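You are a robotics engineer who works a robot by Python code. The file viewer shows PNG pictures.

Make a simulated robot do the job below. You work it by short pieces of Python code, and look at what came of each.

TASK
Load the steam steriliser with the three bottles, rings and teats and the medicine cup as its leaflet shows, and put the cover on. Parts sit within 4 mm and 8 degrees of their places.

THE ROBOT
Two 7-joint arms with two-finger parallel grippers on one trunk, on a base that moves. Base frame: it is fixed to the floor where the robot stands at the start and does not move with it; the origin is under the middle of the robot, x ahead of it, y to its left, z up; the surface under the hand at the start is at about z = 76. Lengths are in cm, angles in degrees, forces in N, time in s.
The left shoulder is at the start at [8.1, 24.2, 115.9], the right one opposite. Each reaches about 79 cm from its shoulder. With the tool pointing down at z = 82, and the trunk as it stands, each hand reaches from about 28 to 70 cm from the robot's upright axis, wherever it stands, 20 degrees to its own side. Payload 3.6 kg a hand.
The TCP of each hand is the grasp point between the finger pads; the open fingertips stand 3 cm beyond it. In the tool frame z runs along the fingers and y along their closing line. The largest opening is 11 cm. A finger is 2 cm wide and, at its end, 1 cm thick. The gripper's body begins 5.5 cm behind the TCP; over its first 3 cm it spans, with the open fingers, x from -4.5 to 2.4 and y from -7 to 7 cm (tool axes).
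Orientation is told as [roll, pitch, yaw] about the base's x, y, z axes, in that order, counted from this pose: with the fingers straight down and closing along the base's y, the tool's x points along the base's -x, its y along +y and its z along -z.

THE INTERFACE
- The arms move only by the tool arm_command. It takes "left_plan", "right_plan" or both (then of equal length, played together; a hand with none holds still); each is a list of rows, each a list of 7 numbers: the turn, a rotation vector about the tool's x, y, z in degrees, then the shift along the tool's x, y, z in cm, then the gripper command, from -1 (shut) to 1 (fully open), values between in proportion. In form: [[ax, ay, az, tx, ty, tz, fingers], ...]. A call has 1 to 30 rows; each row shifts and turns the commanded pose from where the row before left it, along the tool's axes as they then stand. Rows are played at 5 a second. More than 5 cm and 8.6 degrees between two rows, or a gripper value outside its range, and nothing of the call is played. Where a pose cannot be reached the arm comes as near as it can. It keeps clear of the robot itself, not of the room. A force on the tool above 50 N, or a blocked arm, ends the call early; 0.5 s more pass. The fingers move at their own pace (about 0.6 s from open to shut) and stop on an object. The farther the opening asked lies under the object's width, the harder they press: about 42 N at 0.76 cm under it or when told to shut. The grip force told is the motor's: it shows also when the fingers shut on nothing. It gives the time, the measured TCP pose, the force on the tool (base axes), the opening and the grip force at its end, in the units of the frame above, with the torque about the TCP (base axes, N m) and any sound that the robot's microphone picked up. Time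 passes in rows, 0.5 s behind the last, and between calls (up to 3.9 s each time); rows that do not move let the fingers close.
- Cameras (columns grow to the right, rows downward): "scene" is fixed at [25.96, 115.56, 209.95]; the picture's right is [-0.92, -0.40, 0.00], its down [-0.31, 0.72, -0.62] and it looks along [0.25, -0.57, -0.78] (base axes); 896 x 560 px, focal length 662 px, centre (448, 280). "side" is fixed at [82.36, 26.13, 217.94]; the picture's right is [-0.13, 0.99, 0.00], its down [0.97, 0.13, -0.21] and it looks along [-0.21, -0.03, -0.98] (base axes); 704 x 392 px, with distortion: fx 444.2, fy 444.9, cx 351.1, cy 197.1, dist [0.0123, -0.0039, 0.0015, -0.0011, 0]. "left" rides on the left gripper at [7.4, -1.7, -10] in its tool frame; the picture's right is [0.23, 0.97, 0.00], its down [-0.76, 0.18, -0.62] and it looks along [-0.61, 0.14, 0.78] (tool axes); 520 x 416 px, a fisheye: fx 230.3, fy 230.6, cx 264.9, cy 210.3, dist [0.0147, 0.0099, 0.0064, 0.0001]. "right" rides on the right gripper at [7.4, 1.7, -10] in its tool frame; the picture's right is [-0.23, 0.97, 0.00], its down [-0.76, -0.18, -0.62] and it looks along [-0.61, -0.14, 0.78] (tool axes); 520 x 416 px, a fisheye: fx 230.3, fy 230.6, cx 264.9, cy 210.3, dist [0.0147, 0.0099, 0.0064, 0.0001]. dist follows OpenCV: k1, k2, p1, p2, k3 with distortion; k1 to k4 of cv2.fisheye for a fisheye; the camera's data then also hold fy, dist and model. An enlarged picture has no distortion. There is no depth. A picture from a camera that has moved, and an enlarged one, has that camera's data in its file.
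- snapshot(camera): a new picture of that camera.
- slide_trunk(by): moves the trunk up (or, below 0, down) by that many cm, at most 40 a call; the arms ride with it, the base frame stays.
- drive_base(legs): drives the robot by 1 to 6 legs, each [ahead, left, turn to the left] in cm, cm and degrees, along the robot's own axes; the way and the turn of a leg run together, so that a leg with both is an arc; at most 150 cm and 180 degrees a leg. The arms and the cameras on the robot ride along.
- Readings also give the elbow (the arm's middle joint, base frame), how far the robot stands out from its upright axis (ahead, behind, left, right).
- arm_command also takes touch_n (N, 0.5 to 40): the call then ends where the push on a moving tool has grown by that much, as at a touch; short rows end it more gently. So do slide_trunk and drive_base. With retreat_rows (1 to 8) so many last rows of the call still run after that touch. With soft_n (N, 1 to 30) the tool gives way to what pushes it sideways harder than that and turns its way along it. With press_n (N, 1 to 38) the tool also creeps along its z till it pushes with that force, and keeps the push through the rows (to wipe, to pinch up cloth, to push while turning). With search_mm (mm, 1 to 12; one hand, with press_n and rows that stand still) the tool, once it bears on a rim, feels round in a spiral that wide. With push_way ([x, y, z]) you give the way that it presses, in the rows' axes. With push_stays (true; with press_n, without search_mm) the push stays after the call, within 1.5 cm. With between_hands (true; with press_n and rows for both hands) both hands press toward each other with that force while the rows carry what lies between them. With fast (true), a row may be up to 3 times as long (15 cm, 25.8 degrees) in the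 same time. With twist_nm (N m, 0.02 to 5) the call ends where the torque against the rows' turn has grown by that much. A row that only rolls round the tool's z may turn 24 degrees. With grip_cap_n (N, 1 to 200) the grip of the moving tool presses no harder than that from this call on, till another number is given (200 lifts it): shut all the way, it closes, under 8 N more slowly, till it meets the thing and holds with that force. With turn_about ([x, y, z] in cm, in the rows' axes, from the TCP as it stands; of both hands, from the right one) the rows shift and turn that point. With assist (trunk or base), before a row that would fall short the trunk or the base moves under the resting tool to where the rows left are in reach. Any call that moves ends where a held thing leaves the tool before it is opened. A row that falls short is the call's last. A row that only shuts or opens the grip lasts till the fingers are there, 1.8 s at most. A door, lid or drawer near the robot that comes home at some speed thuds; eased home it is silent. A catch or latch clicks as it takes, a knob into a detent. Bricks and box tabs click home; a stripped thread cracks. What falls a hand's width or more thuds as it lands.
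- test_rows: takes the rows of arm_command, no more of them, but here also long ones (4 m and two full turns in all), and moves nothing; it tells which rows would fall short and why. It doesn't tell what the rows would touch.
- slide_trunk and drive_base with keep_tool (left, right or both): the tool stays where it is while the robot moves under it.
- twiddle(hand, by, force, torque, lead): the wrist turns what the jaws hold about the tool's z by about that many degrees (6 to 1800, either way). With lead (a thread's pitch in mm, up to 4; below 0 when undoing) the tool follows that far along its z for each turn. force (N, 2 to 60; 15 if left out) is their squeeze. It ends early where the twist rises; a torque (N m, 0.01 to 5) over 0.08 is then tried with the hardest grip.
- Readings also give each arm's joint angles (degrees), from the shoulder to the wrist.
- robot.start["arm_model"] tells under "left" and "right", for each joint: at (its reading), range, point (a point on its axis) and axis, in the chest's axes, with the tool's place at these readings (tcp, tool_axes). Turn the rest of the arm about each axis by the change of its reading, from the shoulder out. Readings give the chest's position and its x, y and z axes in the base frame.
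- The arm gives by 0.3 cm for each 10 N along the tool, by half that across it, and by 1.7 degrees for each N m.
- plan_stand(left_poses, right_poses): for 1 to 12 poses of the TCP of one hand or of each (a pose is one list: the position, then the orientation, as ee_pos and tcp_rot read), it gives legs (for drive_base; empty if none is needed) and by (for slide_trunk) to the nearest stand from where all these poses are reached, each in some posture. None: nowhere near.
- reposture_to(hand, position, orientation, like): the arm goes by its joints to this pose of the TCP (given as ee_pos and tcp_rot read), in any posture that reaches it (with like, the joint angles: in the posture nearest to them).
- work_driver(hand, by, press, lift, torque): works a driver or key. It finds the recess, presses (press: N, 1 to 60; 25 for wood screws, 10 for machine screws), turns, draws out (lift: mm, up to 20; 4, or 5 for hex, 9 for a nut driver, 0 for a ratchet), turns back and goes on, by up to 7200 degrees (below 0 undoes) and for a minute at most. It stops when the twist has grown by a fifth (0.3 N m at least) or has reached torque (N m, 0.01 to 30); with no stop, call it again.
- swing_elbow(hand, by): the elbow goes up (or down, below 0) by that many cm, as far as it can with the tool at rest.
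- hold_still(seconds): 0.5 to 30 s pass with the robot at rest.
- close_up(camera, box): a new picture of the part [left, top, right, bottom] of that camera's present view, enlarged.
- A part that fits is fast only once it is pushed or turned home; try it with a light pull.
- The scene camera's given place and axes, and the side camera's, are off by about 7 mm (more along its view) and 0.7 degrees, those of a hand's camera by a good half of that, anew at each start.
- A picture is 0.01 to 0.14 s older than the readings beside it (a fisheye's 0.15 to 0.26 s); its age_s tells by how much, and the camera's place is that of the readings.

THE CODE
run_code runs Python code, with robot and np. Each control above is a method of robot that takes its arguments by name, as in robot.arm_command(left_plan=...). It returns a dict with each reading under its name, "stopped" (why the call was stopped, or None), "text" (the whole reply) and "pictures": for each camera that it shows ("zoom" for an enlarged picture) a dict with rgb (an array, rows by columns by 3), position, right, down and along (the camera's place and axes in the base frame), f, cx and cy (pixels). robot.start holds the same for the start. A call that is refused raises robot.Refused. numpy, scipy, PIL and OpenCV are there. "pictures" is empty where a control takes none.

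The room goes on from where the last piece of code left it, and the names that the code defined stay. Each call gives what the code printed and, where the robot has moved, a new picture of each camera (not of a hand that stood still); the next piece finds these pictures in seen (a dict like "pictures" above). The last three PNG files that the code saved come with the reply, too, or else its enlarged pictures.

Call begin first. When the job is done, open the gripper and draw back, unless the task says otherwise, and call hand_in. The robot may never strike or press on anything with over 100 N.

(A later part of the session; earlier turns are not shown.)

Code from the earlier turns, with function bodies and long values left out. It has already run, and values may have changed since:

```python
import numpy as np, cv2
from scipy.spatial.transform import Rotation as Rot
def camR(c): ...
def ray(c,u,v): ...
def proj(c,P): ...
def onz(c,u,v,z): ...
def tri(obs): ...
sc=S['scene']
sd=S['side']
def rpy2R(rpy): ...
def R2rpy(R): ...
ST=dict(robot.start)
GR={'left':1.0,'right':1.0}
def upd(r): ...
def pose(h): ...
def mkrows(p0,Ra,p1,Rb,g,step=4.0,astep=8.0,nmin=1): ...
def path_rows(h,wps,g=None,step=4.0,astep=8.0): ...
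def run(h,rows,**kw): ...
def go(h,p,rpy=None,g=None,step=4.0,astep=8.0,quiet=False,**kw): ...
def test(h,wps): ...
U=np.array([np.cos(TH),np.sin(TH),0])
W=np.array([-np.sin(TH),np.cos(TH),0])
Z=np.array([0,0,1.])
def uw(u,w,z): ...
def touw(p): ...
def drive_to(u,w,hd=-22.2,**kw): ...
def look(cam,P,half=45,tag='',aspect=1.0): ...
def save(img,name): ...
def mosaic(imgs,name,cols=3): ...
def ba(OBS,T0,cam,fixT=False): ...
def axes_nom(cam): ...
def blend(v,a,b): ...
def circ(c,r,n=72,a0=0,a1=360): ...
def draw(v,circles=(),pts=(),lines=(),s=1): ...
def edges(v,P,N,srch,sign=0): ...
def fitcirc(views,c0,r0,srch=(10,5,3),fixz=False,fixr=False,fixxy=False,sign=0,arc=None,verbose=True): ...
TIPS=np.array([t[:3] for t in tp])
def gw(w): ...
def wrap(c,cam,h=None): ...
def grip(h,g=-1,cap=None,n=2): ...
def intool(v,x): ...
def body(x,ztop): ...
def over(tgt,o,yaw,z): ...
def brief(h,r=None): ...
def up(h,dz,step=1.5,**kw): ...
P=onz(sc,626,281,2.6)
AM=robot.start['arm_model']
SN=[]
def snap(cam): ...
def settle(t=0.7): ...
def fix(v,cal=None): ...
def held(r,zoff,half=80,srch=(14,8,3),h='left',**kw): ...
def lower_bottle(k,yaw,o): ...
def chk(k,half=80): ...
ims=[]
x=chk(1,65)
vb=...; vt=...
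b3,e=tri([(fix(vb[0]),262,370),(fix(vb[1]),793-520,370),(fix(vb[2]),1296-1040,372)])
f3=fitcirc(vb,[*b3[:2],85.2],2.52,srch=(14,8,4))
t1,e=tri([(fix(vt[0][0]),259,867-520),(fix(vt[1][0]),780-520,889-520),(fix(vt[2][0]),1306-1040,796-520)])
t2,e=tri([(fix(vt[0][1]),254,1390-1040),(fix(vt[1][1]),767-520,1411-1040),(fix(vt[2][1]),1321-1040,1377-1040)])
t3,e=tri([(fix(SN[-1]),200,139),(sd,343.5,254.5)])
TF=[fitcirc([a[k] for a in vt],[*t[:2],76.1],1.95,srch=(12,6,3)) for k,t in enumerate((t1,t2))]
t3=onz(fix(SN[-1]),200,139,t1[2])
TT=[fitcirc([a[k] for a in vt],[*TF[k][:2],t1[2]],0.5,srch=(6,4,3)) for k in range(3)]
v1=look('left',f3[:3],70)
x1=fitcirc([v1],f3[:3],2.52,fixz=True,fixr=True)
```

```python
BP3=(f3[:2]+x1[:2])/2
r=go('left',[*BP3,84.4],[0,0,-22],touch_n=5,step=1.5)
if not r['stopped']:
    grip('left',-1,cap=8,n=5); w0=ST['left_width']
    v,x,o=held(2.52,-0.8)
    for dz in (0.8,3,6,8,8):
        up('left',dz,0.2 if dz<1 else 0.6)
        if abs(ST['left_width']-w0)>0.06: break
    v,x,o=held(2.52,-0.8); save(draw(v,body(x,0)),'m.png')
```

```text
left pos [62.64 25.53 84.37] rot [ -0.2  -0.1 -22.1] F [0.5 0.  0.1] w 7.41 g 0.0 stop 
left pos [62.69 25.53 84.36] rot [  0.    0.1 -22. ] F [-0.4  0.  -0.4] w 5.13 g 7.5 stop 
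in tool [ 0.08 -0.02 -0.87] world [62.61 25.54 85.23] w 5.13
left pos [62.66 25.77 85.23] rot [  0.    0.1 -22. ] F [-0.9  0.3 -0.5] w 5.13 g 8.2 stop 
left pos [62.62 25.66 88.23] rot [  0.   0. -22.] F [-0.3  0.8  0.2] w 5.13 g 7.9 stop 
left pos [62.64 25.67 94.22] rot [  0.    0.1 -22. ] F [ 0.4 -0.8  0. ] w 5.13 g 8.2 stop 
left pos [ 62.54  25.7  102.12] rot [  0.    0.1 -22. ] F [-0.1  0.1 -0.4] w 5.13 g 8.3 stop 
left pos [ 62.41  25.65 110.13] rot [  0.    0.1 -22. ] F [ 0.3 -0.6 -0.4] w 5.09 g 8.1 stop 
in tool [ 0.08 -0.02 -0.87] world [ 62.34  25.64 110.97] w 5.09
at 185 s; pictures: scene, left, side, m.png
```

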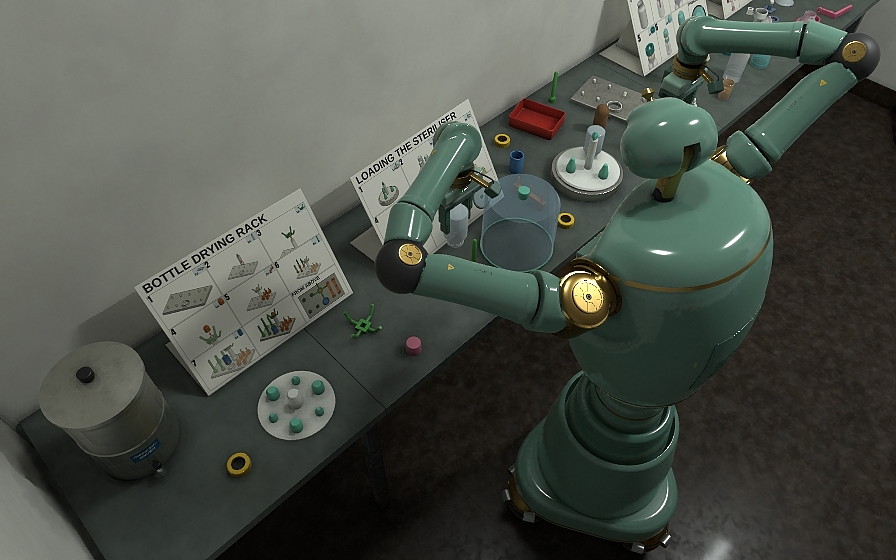

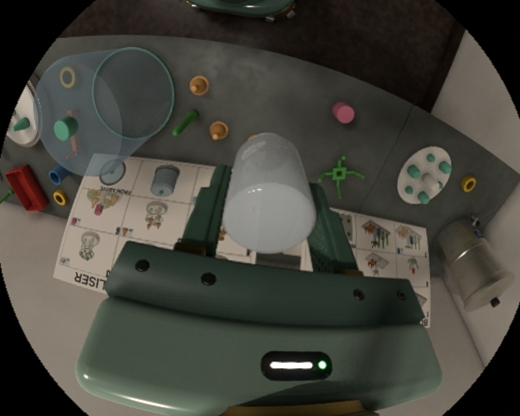

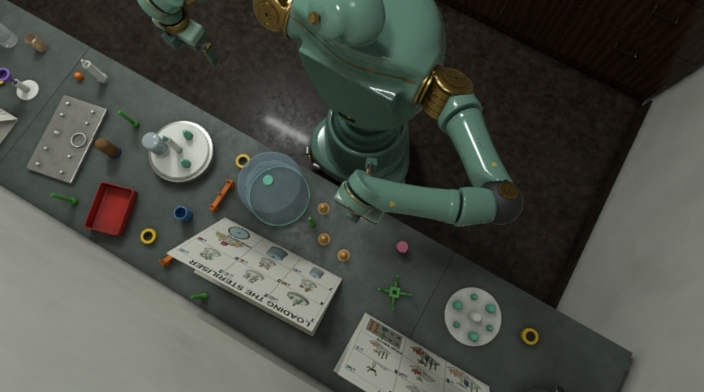

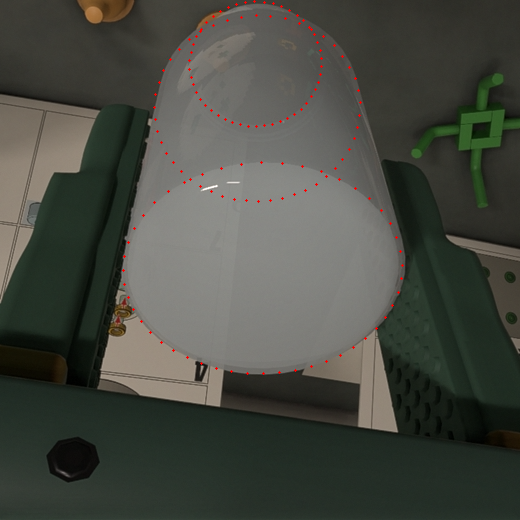

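```python
go('left',uw(54,42,110.2),[0,0,-22],step=0.8)
drive_to(5,-22,touch_n=10); settle(); brief('left')
v,x,o=held(2.52,-0.8)
if ST['left_width']>5.0:
    go('left',over(TIPS[2],o,38,104),[0,0,38],step=0.8,astep=3)
    v,x=lower_bottle(2,38,o)
save(draw(v,body(x,0)),'m.png')
```

```text
left pos [ 66.02  18.52 110.32] rot [ -0.2   0.2 -22.1] F [ 0.1 -0.4 -0.8] w 5.09 g 7.4 stop 
base [  5.29 -21.31] -22.0 None
left pos [ 47.18 -26.31 110.25] rot [ -0.1   0.  -21.4] F [ 0.2  0.7 -0.5] w 5.09 g 7.7 stop 
in tool [ 0.07 -0.02 -0.86] world [ 47.11 -26.3  111.11] w 5.09
left pos [ 49.92 -30.77 103.91] rot [ 0.1  0.2 37.6] F [-0.4  0.7 -0.8] w 5.09 g 8.0 stop 
left pos [ 49.82 -30.93  95.53] rot [ 0.   0.1 38.2] F [-0.5 -0.2  0.3] w 5.09 g 8.2 stop 
in tool [ 0.08 -0.01 -0.87] world [ 49.75 -31.    96.44] w 5.09
off [-0.05 -0.11]
left pos [ 49.95 -30.95  89.4 ] rot [ 0.  -0.4 38.1] F [0.1 0.1 0.5] w 5.09 g 7.4 stop 
left pos [ 49.9  -30.85  88.49] rot [ 0.  -0.4 38.1] F [ 0.6  0.4 -0.3] w 5.09 g 7.7 stop stopped in row 9 (left hand): the force on the tool changed by as much as was asked; the c
in tool [ 0.11 -0.02 -0.91] world [ 49.81 -30.91  89.38] w 5.09
off [ 0.02 -0.02] expected z 88.50815577842944
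left pos [ 49.89 -30.83  88.47] rot [ 0.  -0.3 38.1] F [ 0.1  0.2 -0.2] w 5.09 g 8.0 stop
at 213 s; pictures: scene, right, left, side, m.png
```

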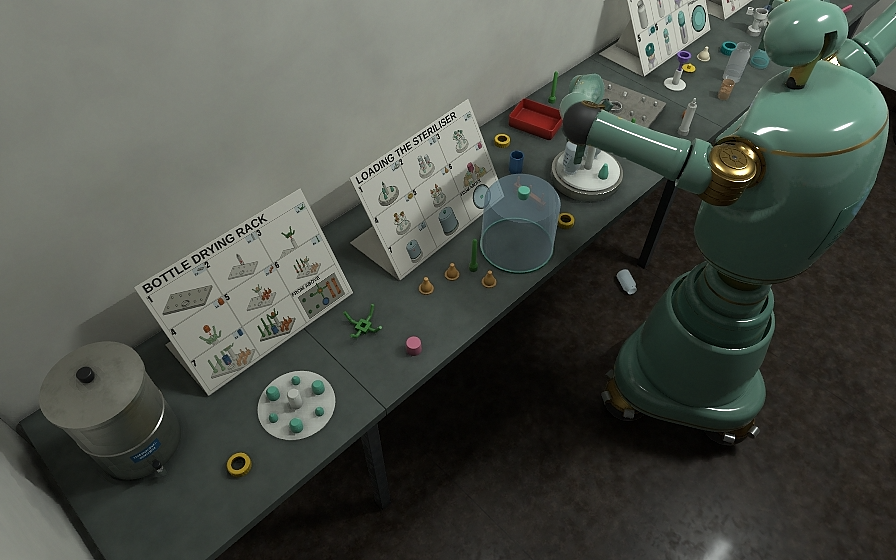

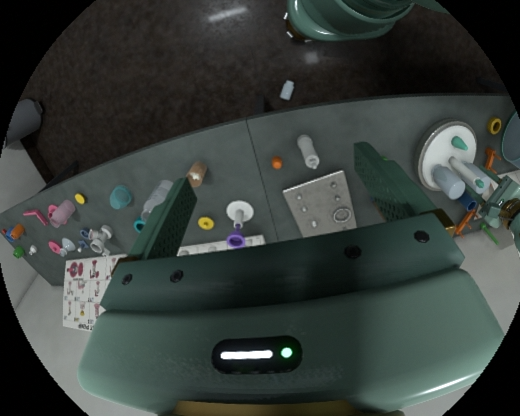

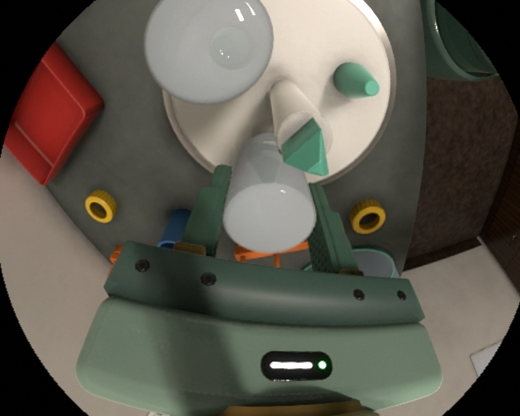

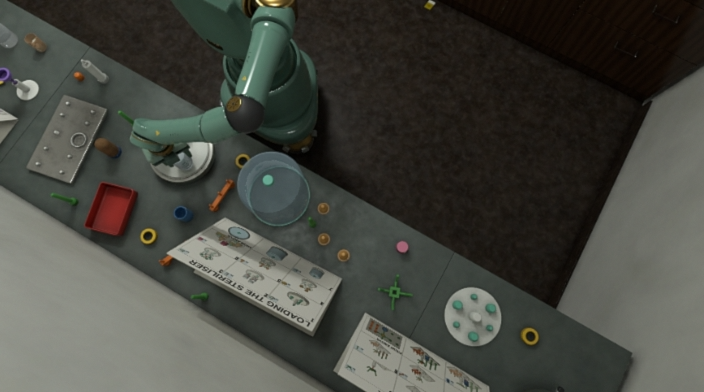

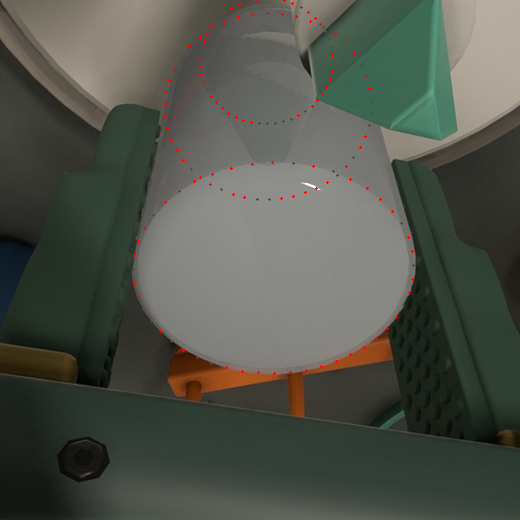

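```python
def release_bottle(k):
    global ims
    ims=[]; x0=None
    for w_ in (5.6,6.3,8.5):
        grip('left',gw(w_),n=2); x=chk(k)
        if x0 is None: x0=x
        if np.linalg.norm(x[:2]-TIPS[k][:2])>0.28 or abs(x[2]-89.35)>0.3: mosaic(ims,'m.png'); return False
    for dz in (1,1.5,3):
        up('left',dz,0.3); x=chk(k)
        if np.linalg.norm(x[:2]-TIPS[k][:2])>0.35 or abs(x[2]-89.35)>0.4: mosaic(ims,'m.png'); return False
    mosaic(ims,'m.png'); return True
print(release_bottle(2))
```

```text
left pos [ 49.89 -30.81  88.47] rot [ 0.1  0.2 38.2] F [-0.8  0.5 -0.2] w 5.6 g 0.0 stop 
bottle [0.03 0.08] 89.42697993957165
left pos [ 49.87 -30.76  88.51] rot [ 0.2  0.1 38.2] F [-0.6  0.1 -0.5] w 6.29 g 0.0 stop 
bottle [0.06 0.09] 89.40229561122246
left pos [ 49.9  -30.79  88.46] rot [ 0.2  0.2 38.2] F [ 0.5  0.2 -0.6] w 8.51 g 0.1 stop 
bottle [0.06 0.09] 89.39974431395314
left pos [ 49.9  -31.03  89.55] rot [ 0.2  0.2 38.2] F [-0.2  0.7  0.1] w 8.51 g 0.1 stop 
bottle [ 0.01 -0.01] 89.33584038240497
left pos [ 49.9  -30.76  91.04] rot [ 0.2  0.2 38.2] F [ 0.2 -0.4  0.4] w 8.51 g 0.1 stop 
bottle [0.09 0.06] 89.40256319271508
left pos [ 49.85 -30.89  93.99] rot [ 0.2  0.2 38.2] F [-0.3  0.5  0.6] w 8.51 g 0.1 stop 
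bottle [0.02 0.03] 89.32105018996711
True
at 224 s; pictures: scene, left, side, m.png
```

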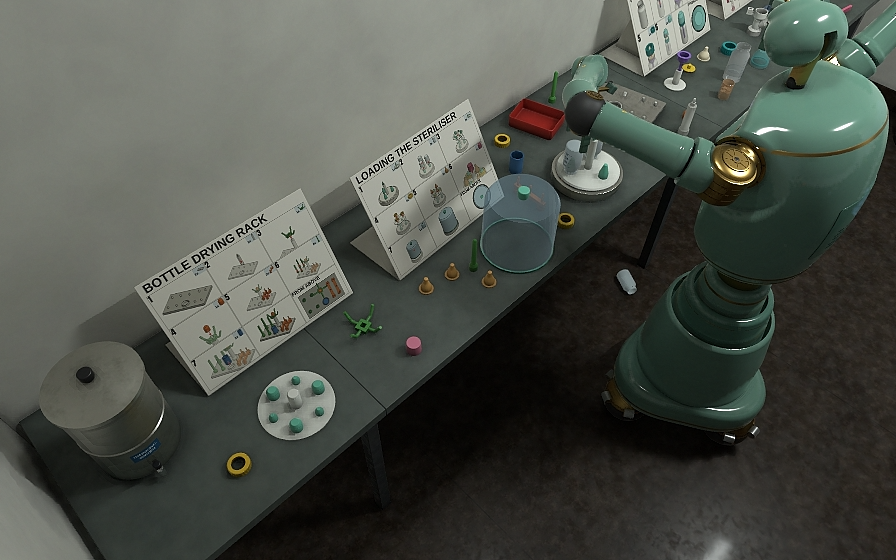

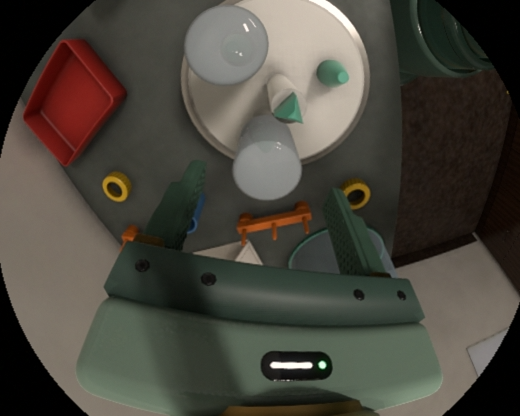

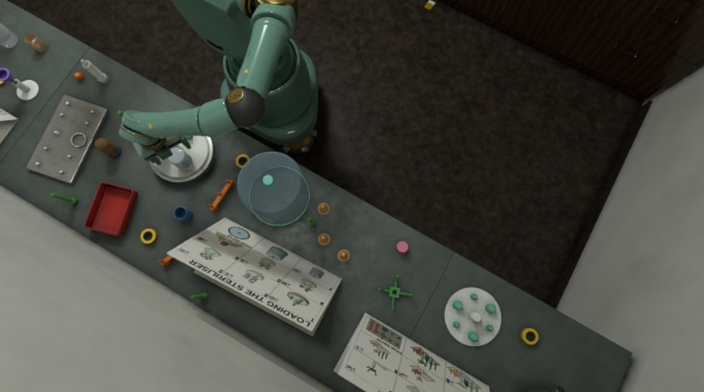

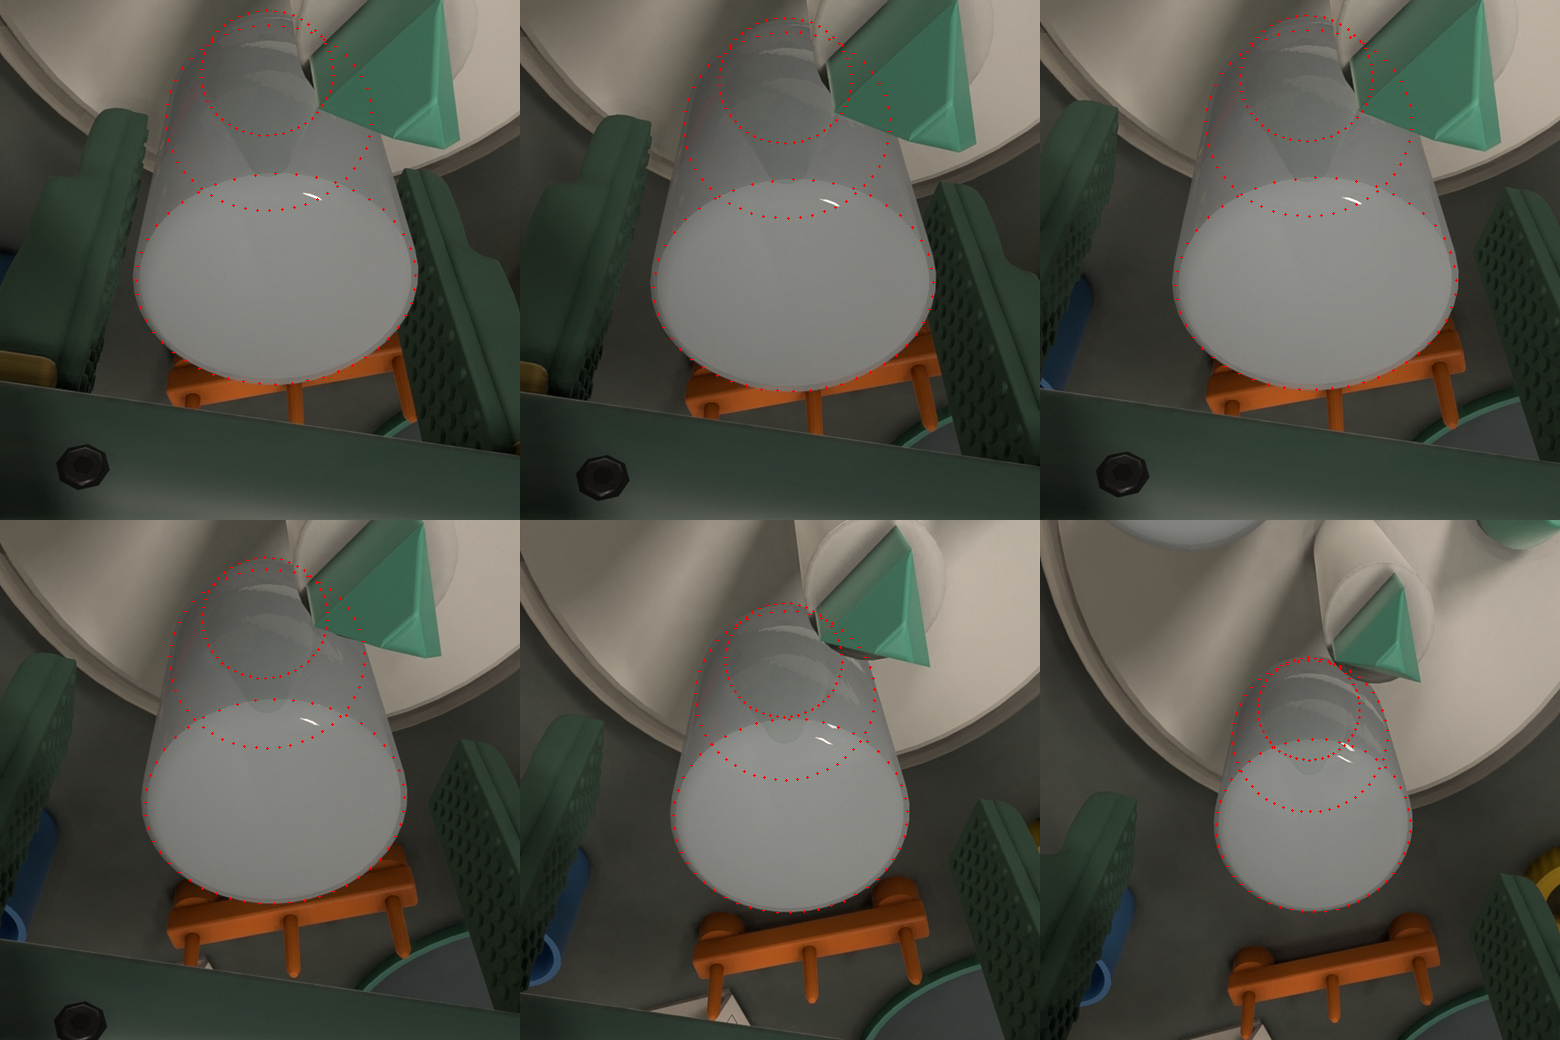

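```python
up('left',10,2)
for nm,q in {'cab1':(455,0),'cab2':(640,102),'wall':(560,305),'yellow':(429,5)}.items(): print(nm,touw(onz(sd,*q,0)))
for nm,q in {'leg near':(642,266),'leg left':(383,507),'far wall':(896,112),'far2':(830,75)}.items(): print(nm,touw(onz(sc,*q,0)))
OR=onz(sd,222,194,78); print('orange',touw(OR))
RT=onz(sd,111,209,78); print('red tray',touw(RT))
vo=[];vr=[]
for p,y in [((58,-4,104),(0,0,-22)),((62,-6,104),(0,0,38)),((66,-14,104),(0,0,-82))]:
    r=go('left',uw(*p),y,quiet=True)
    if r['stopped']: break
    settle(); vo.append(look('left',OR,50)); vr.append(look('left',RT,60))
mosaic([a['rgb'] for a in vo+vr],'m.png')
```

```text
left pos [ 49.86 -30.66 104.15] rot [ 0.2  0.2 38.2] F [ 0.1 -0.5 -0.6] w 8.51 g 0.0 stop 
cab1 [-100.92   25.84    0.  ]
cab2 [-95.1  137.73   0.  ]
wall [ 20.88 143.85   0.  ]
yellow [-90.95  14.77   0.  ]
leg near [ 49.59 -63.07   0.  ]
leg left [48.65 78.97  0.  ]
far wall [  19.02 -240.38    0.  ]
far2 [  57.38 -247.05    0.  ]
orange [59.65  3.44 78.  ]
red tray [ 81.3  -24.47  78.  ]
at 235 s; pictures: scene, left, side, m.png
```

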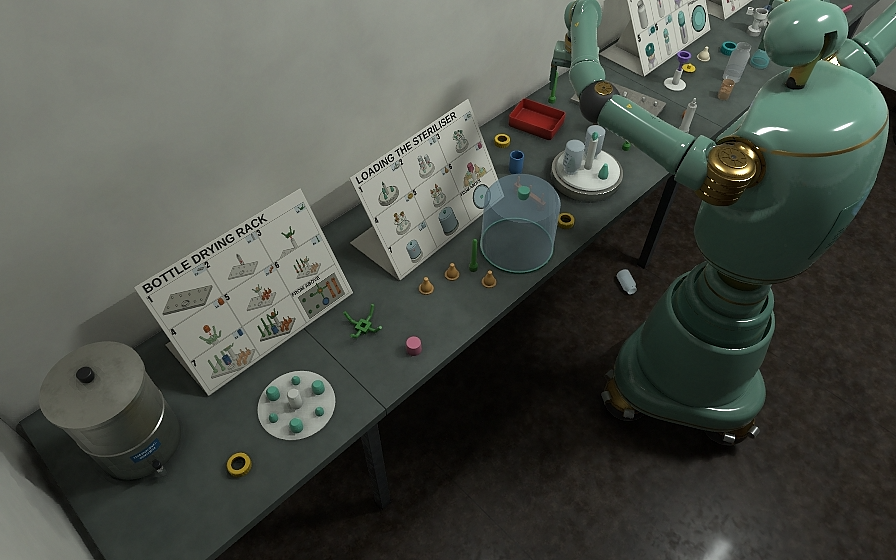

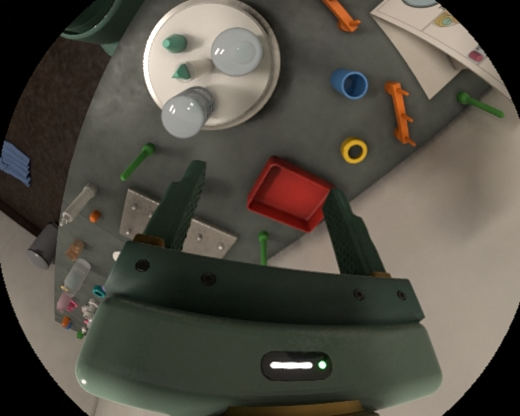

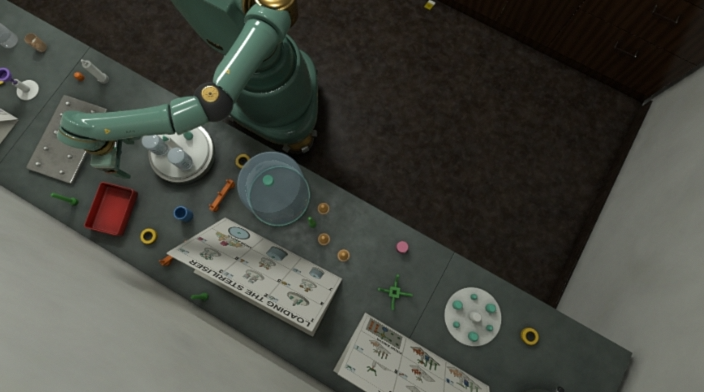

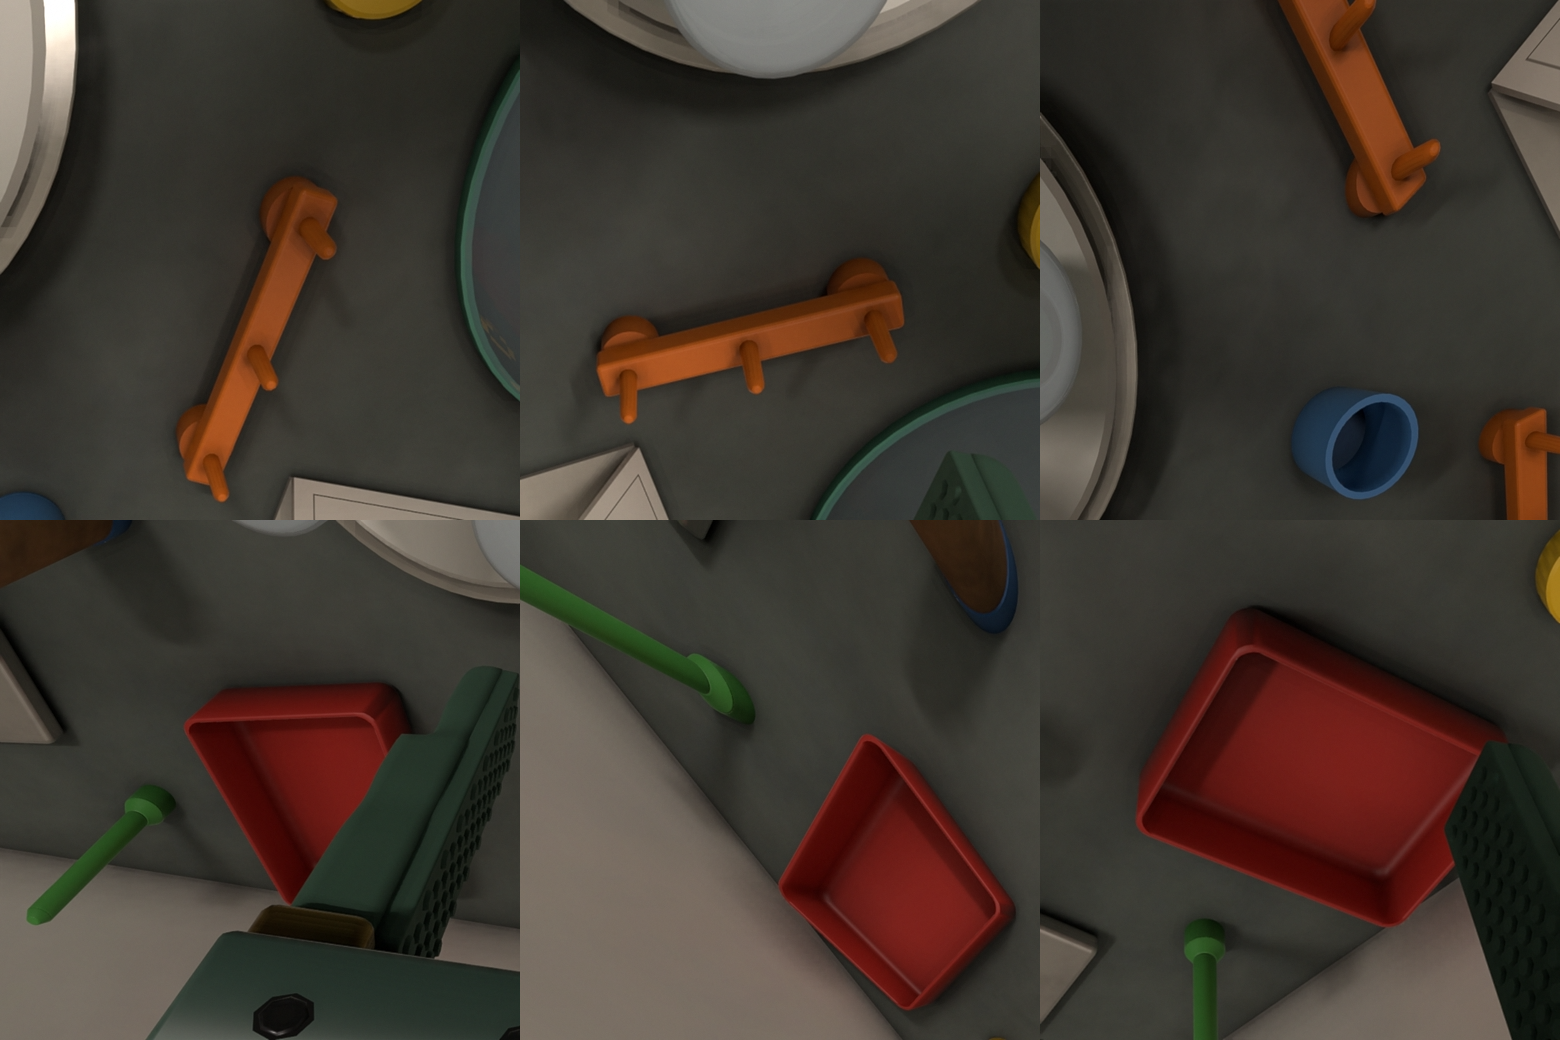

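```python
vf=wrap(seen['left'],'left')
print('blue',touw(onz(fix(vf),15,163,0)),'bin',touw(onz(fix(vf),45,250,0)))
go('left',uw(42,0,110),[0,0,-22],step=3)
drive_to(-35,10)
r=upd(robot.slide_trunk(by=-15)); print(ST['chest position'],ST['chest axes'][2],ST['trunk travel left (down, up)'],r['stopped'])
r=upd(robot.slide_trunk(by=-20)); print(r['text'])
```

```text
blue [ -55.31 -174.19    0.  ] bin [ -14.5  -278.14    0.  ]
left pos [ 38.95 -15.84 110.13] rot [ -0.1  -0.2 -22.1] F [-0.1 -0.1  0.4] w 8.51 g 0.0 stop 
base [-34.77  10.18] -22.0 None
[-16.5, 17.91, 100.87] [0.3222, -0.131, 0.9376] [-12.2, 64.1] None
t: 245.3
left_ee_pos: [16.07, 27.46, 81.0]
left_tcp_rot: [-0.2, 5.2, -22.1]
left_ft_force: [0.0, -1.1, -0.1]
left_ft_torque: [0.0, 0.03, -0.01]
left_width: 8.51
left_gripper_force: 0.1
left_joint angles: [157.4, 59.4, -96.2, 144.1, 162.1, -110.3, 119.4]
left_elbow: [23.24, 55.36, 98.18]
right_ee_pos: [-7.05, -26.69, 80.35]
right_tcp_rot: [-0.4, 18.8, -22.1]
right_ft_force: [0.9, 0.4, 0.1]
right_ft_torque: [-0.02, -0.03, 0.02]
right_width: 10.99
right_gripper_force: 0.0
right_joint angles: [41.7, 134.1, -11.4, 133.0, 163.6, -97.8, 53.1]
right_elbow: [-28.26, -28.06, 109.11]
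right hand out of reach, approached as far as the arm can: row 1
trunk travel left (down, up): [0.0, 76.3]
robot x, y, heading: [-28.34, 22.54, -22.0]
stands out: [50.4, 31.1, 55.9, 54.7]
chest position: [-10.91, 15.59, 88.82]
chest axes: [[0.7943, -0.3226, -0.5149], [0.3764, 0.9265, 0.0001], [0.477, -0.1938, 0.8573]]
the left hand was carried 2.6 cm aside
the right hand was carried 4.2 cm aside
at 245 s; pictures: scene, right, left, side
```

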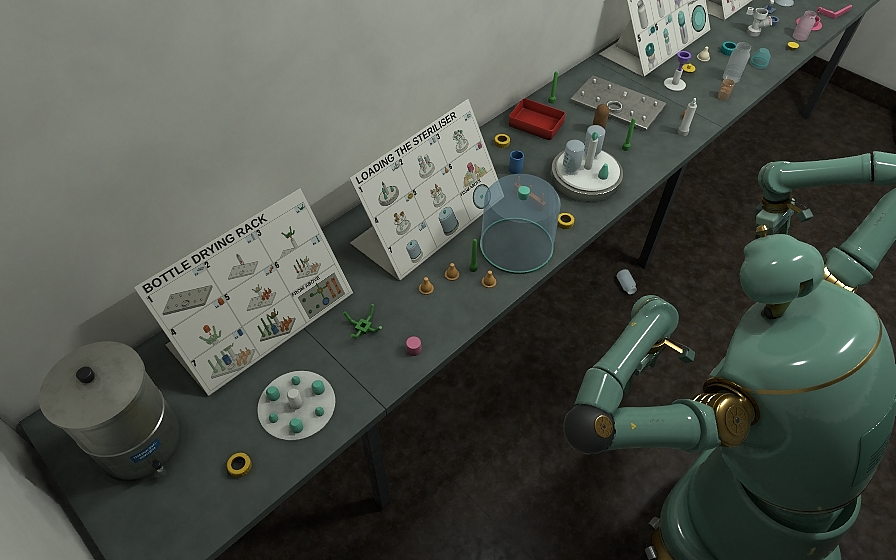

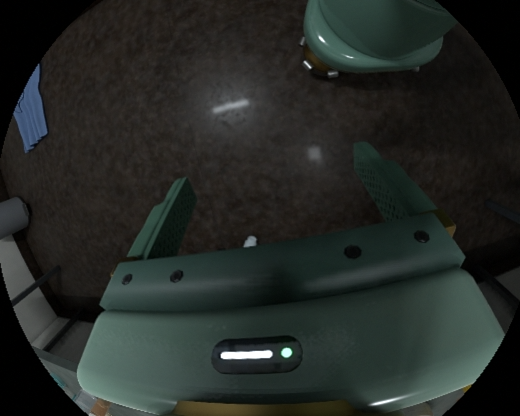

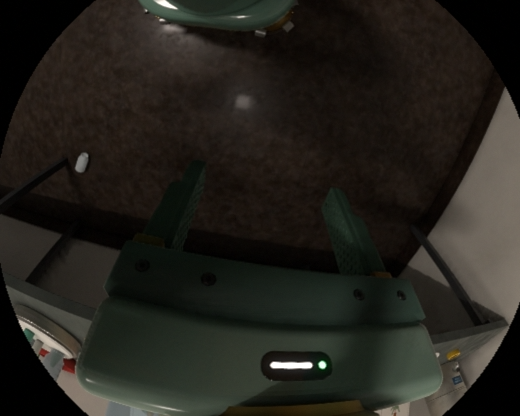

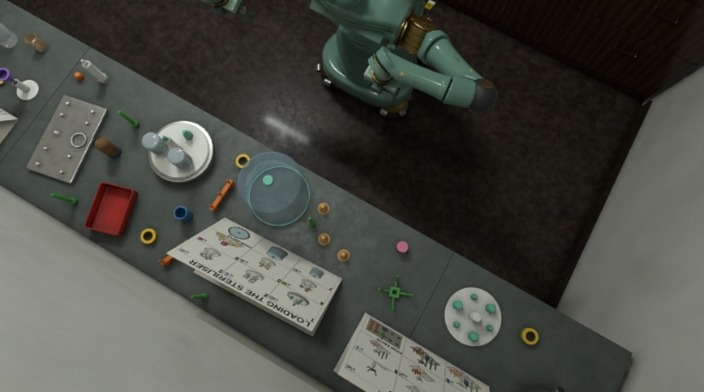

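```python
def chestT(): return np.array(ST['chest position'],float),np.array(ST['chest axes'],float).T
def shoulder(h):
    c,Rc=chestT(); return c+Rc@np.array(AM[h]['point'][1])
def FK(h,q,chest=None):
    m=AM[h]; T=np.eye(4); P=[]
    for i in range(7):
        a=np.array(m['axis'][i]); a=a/np.linalg.norm(a); p=np.array(m['point'][i]); P.append(T[:3,:3]@p+T[:3,3])
        R=Rot.from_rotvec(a*np.radians(q[i]-m['at'][i])).as_matrix(); Ti=np.eye(4); Ti[:3,:3]=R; Ti[:3,3]=p-R@p; T=T@Ti
    c,Rc=chestT() if chest is None else chest
    return c+Rc@(T[:3,:3]@np.array(m['tcp'])+T[:3,3]),Rc@T[:3,:3]@np.array(m['tool_axes']).T,c+np.array(P)@Rc.T
p,R,P_=FK('left',ST['left_joint angles']); print(p,R2rpy(R),ST['left_ee_pos'],P_[3],ST['left_elbow'])
s=shoulder('left'); print('shoulder',touw(s))
def tilt(yaw,fw,dirv):
    ax=np.cross(-Z,dirv); ax/=np.linalg.norm(ax); return Rot.from_rotvec(ax*np.radians(fw)).as_matrix()@rpy2R([0,0,yaw])
for yaw in (-22,-202):
  for fw,z_ in ((15,14),(15,11),(15,10),(12,9.5),(8,9)):
    t=s+U*fw; t[2]=z_
    print(yaw,fw,z_,end=' ')
    test('left',[(s+U*28-Z*25,[0,0,-22]),(s+U*28-Z*35,[0,0,(yaw-22)/2]),(s+U*25-Z*45,[0,0,yaw]),(t,tilt(yaw,8,U))])
```

```text
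[16.12 27.47 81.15] [ -0.13   5.19 -22.14] [16.07, 27.46, 81.0] [23.17 55.25 98.49] [23.24, 55.36, 98.18]
shoulder [-14.35  34.51  87.84]
-22 15 14 every row is in reach
-22 15 11 every row is in reach
-22 15 10 every row is in reach
-22 12 9.5 every row is in reach
-22 8 9 every row is in reach
-202 15 14 every row is in reach
-202 15 11 every row is in reach
-202 15 10 every row is in reach
-202 12 9.5 every row is in reach
-202 8 9 every row is in reach
at 245 s; pictures: scene, side
```

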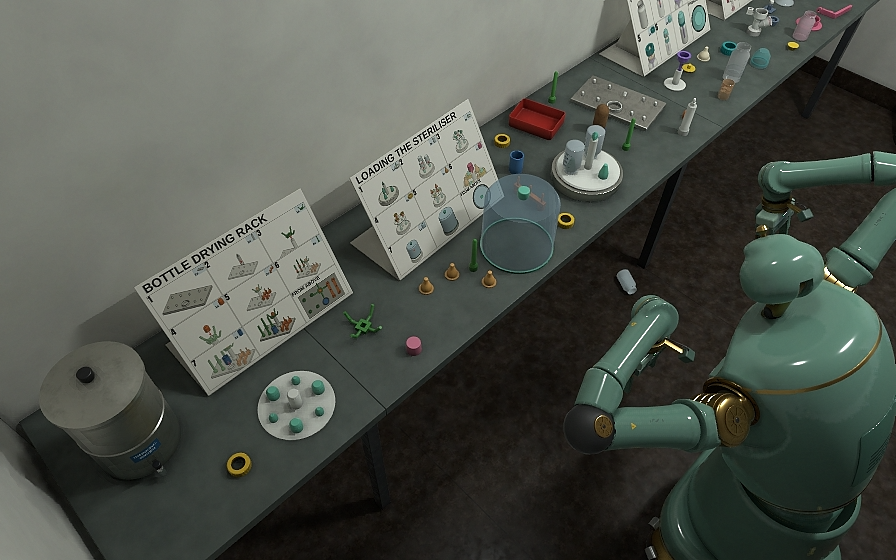

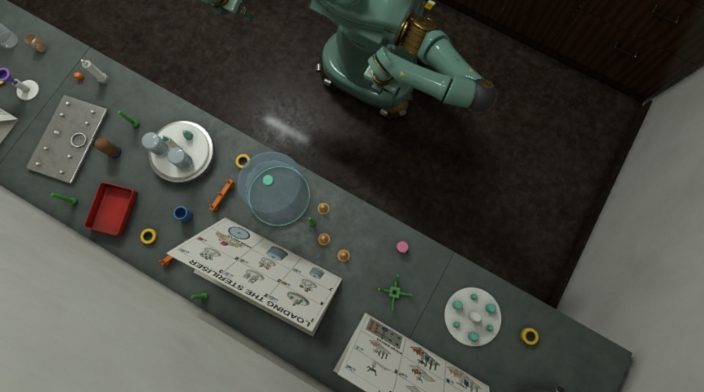

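```python
for fw,lat,z_ in ((8,0,8),(8,0,7),(8,0,6),(8,0,4),(4,4,8),(4,4,7),(0,0,8),(0,0,6),(15,0,9),(15,0,8),(20,0,10),(20,0,11)):
    t=s+U*fw+W*lat; t[2]=z_; yaw=-202
    print(fw,lat,z_,end=' ')
    test('left',[(s+U*28-Z*25,[0,0,-22]),(s+U*28-Z*35,[0,0,(yaw-22)/2]),(s+U*25-Z*45,[0,0,yaw]),(t,tilt(yaw,fw*0.7+0.01,U))])
```

```text
8 0 8 left hand would fall short: row 4 (row 4: the arm is stretched; short by 0.6 cm and 0.0 degrees; no clear posture reaches the last pose from here; with assist the robot looks for a place from which the rows are in reach)
8 0 7 left hand would fall short: row 4 (row 4: the arm is stretched; short by 1.7 cm and 0.0 degrees; no clear posture reaches the last pose from here; with assist the robot looks for a place from which the rows are in reach)
8 0 6 left hand would fall short: row 4 (row 4: the arm is stretched; short by 2.8 cm and 0.0 degrees; no clear posture reaches the last pose from here; with assist the robot looks for a place from which the rows are in reach)
8 0 4 left hand would fall short: row 4 (row 4: the arm is stretched; short by 5.1 cm and 1.0 degrees; no clear posture reaches the last pose from here; with assist the robot looks for a place from which the rows are in reach)
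4 4 8 every row is in reach
4 4 7 left hand would fall short: row 4 (row 4: the arm is stretched; short by 1.5 cm and 0.0 degrees; no clear posture reaches the last pose from here; with assist the robot looks for a place from which the rows are in reach)
0 0 8 every row is in reach
0 0 6 left hand would fall short: row 4 (row 4: the arm is stretched; short by 2.5 cm and 0.0 degrees; no clear posture reaches the last pose from here; with assist the robot looks for a place from which the rows are in reach)
15 0 9 left hand would fall short: row 4 (row 4: the arm is stretched; short by 0.6 cm and 0.0 degrees; no clear posture reaches the last pose from here; with assist the robot looks for a place from which the rows are in reach)
15 0 8 left hand would fall short: row 4 (row 4: the arm is stretched; short by 1.7 cm and 0.0 degrees; no clear posture reaches the last pose from here; with assist the robot looks for a place from which the rows are in reach)
20 0 10 left hand would fall short: row 4 (row 4: the arm is stretched; short by 0.8 cm and 0.0 degrees; no clear posture reaches the last pose from here; with assist the robot looks for a place from which the rows are in reach)
20 0 11 every row is in reach
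at 245 s; pictures: scene, side
```

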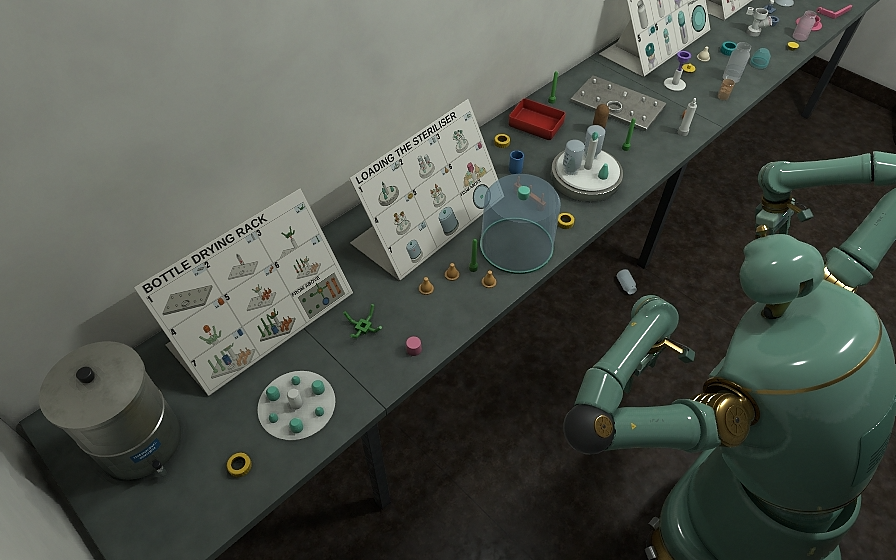

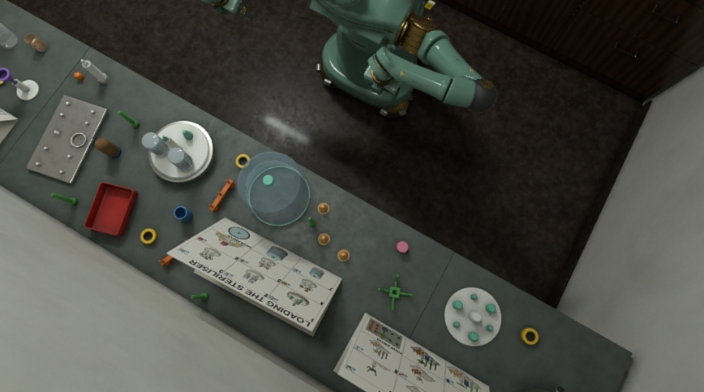

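```python
sr=shoulder('right'); sl=shoulder('left')
wr=[(sr+U*22-W*20-Z*25,[0,0,-22]),(sr+U*10-W*14-Z*55,[0,0,-22])]
test('right',wr)
wl=[(sl+U*28-Z*25,[0,0,-22]),(sl+U*24-Z*40,[0,0,-112]),(sl+U*16-Z*62,[0,0,-202])]
test('left',wl)
r=run('right',path_rows('right',wr,step=3,astep=6)); brief('right',r); print(ST['right_joint angles'],touw(np.array(ST['right_elbow'])))
r=run('left',path_rows('left',wl,step=3,astep=6)); brief('left',r); print(ST['left_joint angles'],touw(np.array(ST['left_elbow'])))
print(ST['stands out'],ST['chest position'],ST['trunk travel left (down, up)'])
```

```text
every row is in reach
every row is in reach
right pos [-14.45 -23.96  32.65] rot [  0.    0.1 -22. ] F [0.2 0.2 0. ] w 10.99 g 0.1 stop 
[27.0, 70.8, -66.6, 108.8, 40.3, -49.3, 74.0] [-14.1  -42.6   74.58]
left pos [17.35 27.07 78.76] rot [ -0.3   5.3 -25.3] F [0.9 0.1 0.1] w 8.51 g 0.1 stop 
   > left hand out of reach, approached as far as the arm can: row 1 (row 1: joint 4 at its end (1 is at the shoulder); short by 0.9 cm and 3.0 degrees)
[152.2, 59.2, -96.9, 143.9, 155.7, -109.2, 115.5] [ 1.6  59.82 96.87]
[48.2, 31.1, 55.9, 59.8] [-10.8, 15.51, 88.64] [0.0, 76.3]
at 251 s; pictures: scene, right, left, side
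```

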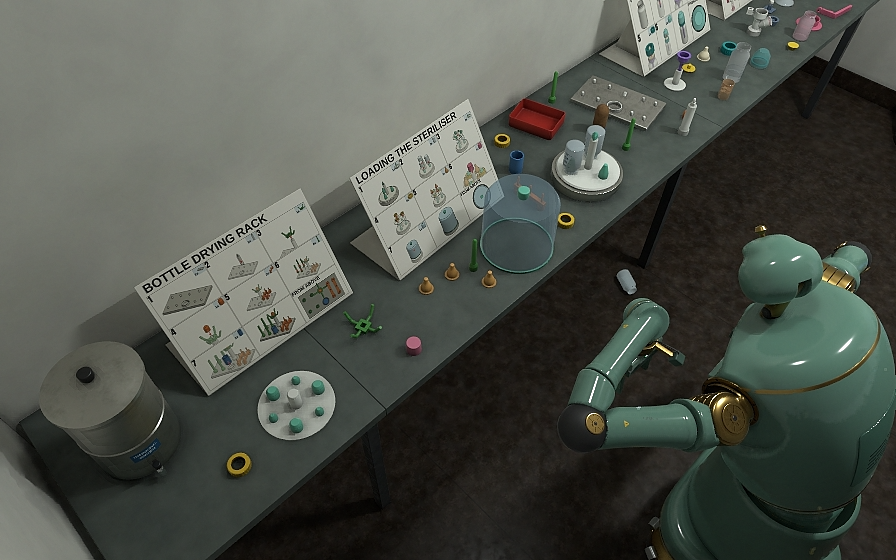

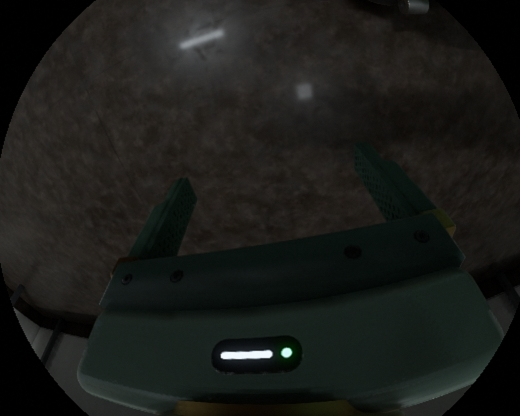

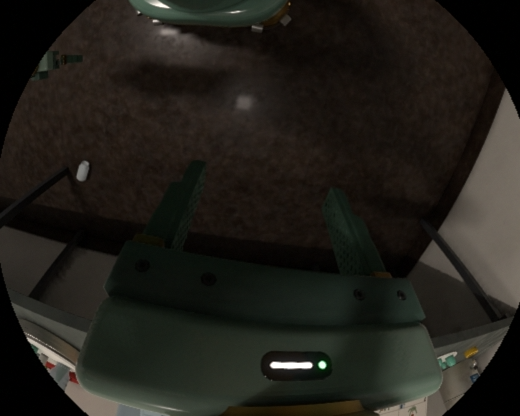

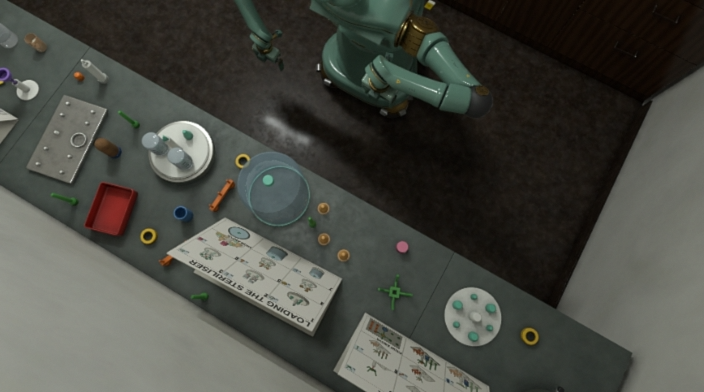

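```python
def run(h,rows,**kw):
    r=None
    for i in range(0,len(rows),30):
        r=upd(robot.arm_command(**{h+'_plan':rows[i:i+30]},**kw))
        GR[h]=rows[min(i+29,len(rows)-1)][6]
        if 'out of reach' in r['text'] and not r['stopped']: r['stopped']='short'; ST['stopped']='short'
        if r['stopped']: break
    return r
wl=[(sl+U*34-W*5-Z*10,[0,0,-22]),(sl+U*32-Z*30,[0,0,-22]),(sl+U*26-Z*44,[0,0,-112]),(sl+U*16-Z*62,[0,0,-202])]
test('left',wl)
r=run('left',path_rows('left',wl,step=3,astep=6)); brief('left',r); print(ST['left_joint angles'],touw(np.array(ST['left_elbow'])))
print(ST['stands out'],ST['chest position'],ST['trunk travel left (down, up)'])
```

```text
every row is in reach
left pos [14.56 31.22 25.98] rot [ -0.1  -0.3 157.9] F [0.7 0.7 0.7] w 8.51 g 0.0 stop 
[75.3, 38.3, -125.2, 92.7, 41.1, -49.7, -70.0] [ 2.79 52.32 67.98]
[46.3, 31.1, 49.5, 59.7] [-10.84, 15.6, 88.73] [0.0, 76.3]
at 260 s; pictures: scene, left, side
```

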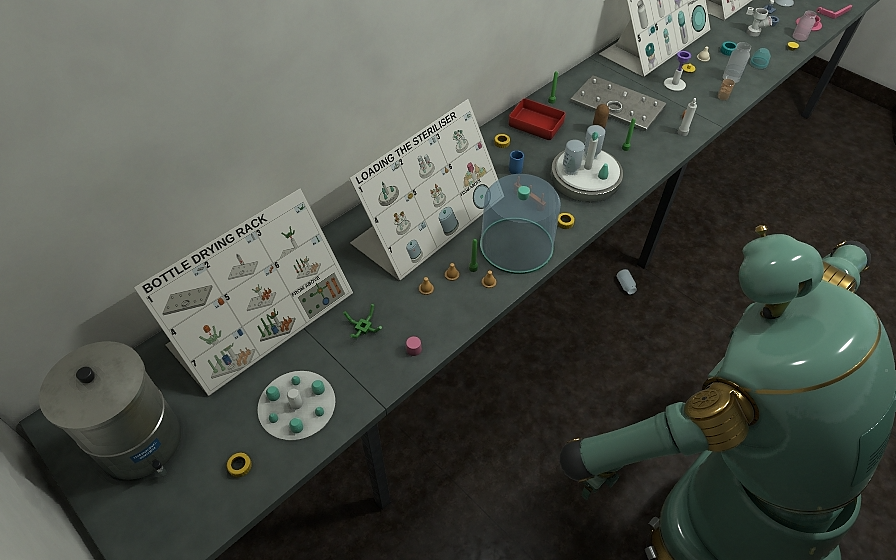

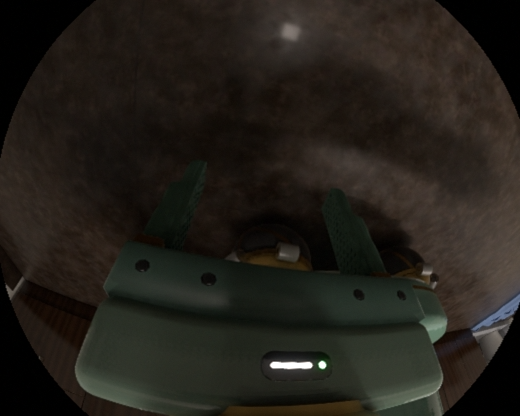

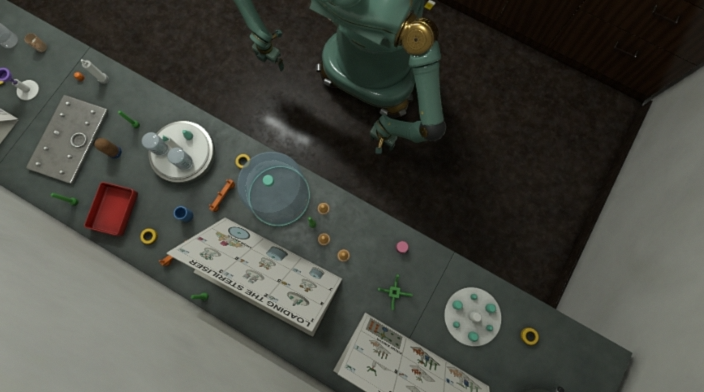

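```python
drive_to(-30,-72); drive_to(-12,-72); settle()
sl=shoulder('left'); print(touw(sl),touw(np.array(ST['left_elbow'])),ST['stands out'])
BF=P.copy() if 'BF' not in globals() else BF
BF=uw(48.6,-49.8,2.6)
vfl=[]
for p,fw in (((30,-48,24),20),((33,-52,20),15),((30,-42,18),25)):
    r=go('left',uw(*p),tilt(-202,fw,U),step=2,astep=5); print(touw(np.array(ST['left_elbow'])))
    if r['stopped']: break
    settle(); vfl.append(look('left',BF,50))
vsc=look('scene',BF,20,aspect=1.6)
mosaic([a['rgb'] for a in vfl],'m.png')
```

```text
base [-30.43 -69.31] -22.7 None
base [-11.76 -72.11] -22.0 None
[  8.5  -47.9   87.67] [ 25.32 -30.4   67.97] [46.3, 30.3, 49.5, 59.7]
left pos [  9.64 -55.89  23.95] rot [ -0.1  20.1 157.9] F [ 0.  -0.2 -0.4] w 8.51 g 0.0 stop 
[ 22.4  -30.93  65.46]
left pos [ 11.18 -60.63  20.04] rot [  0.3  14.8 158. ] F [-0.7  0.  -0.1] w 8.51 g 0.0 stop 
[ 24.9  -37.25  63.27]
left pos [ 11.81 -50.1   18.06] rot [  0.1  24.8 158. ] F [ 0.   0.4 -0.4] w 8.51 g 0.1 stop 
[ 18.72 -32.44  62.53]
at 275 s; pictures: scene, right, left, side, m.png
```

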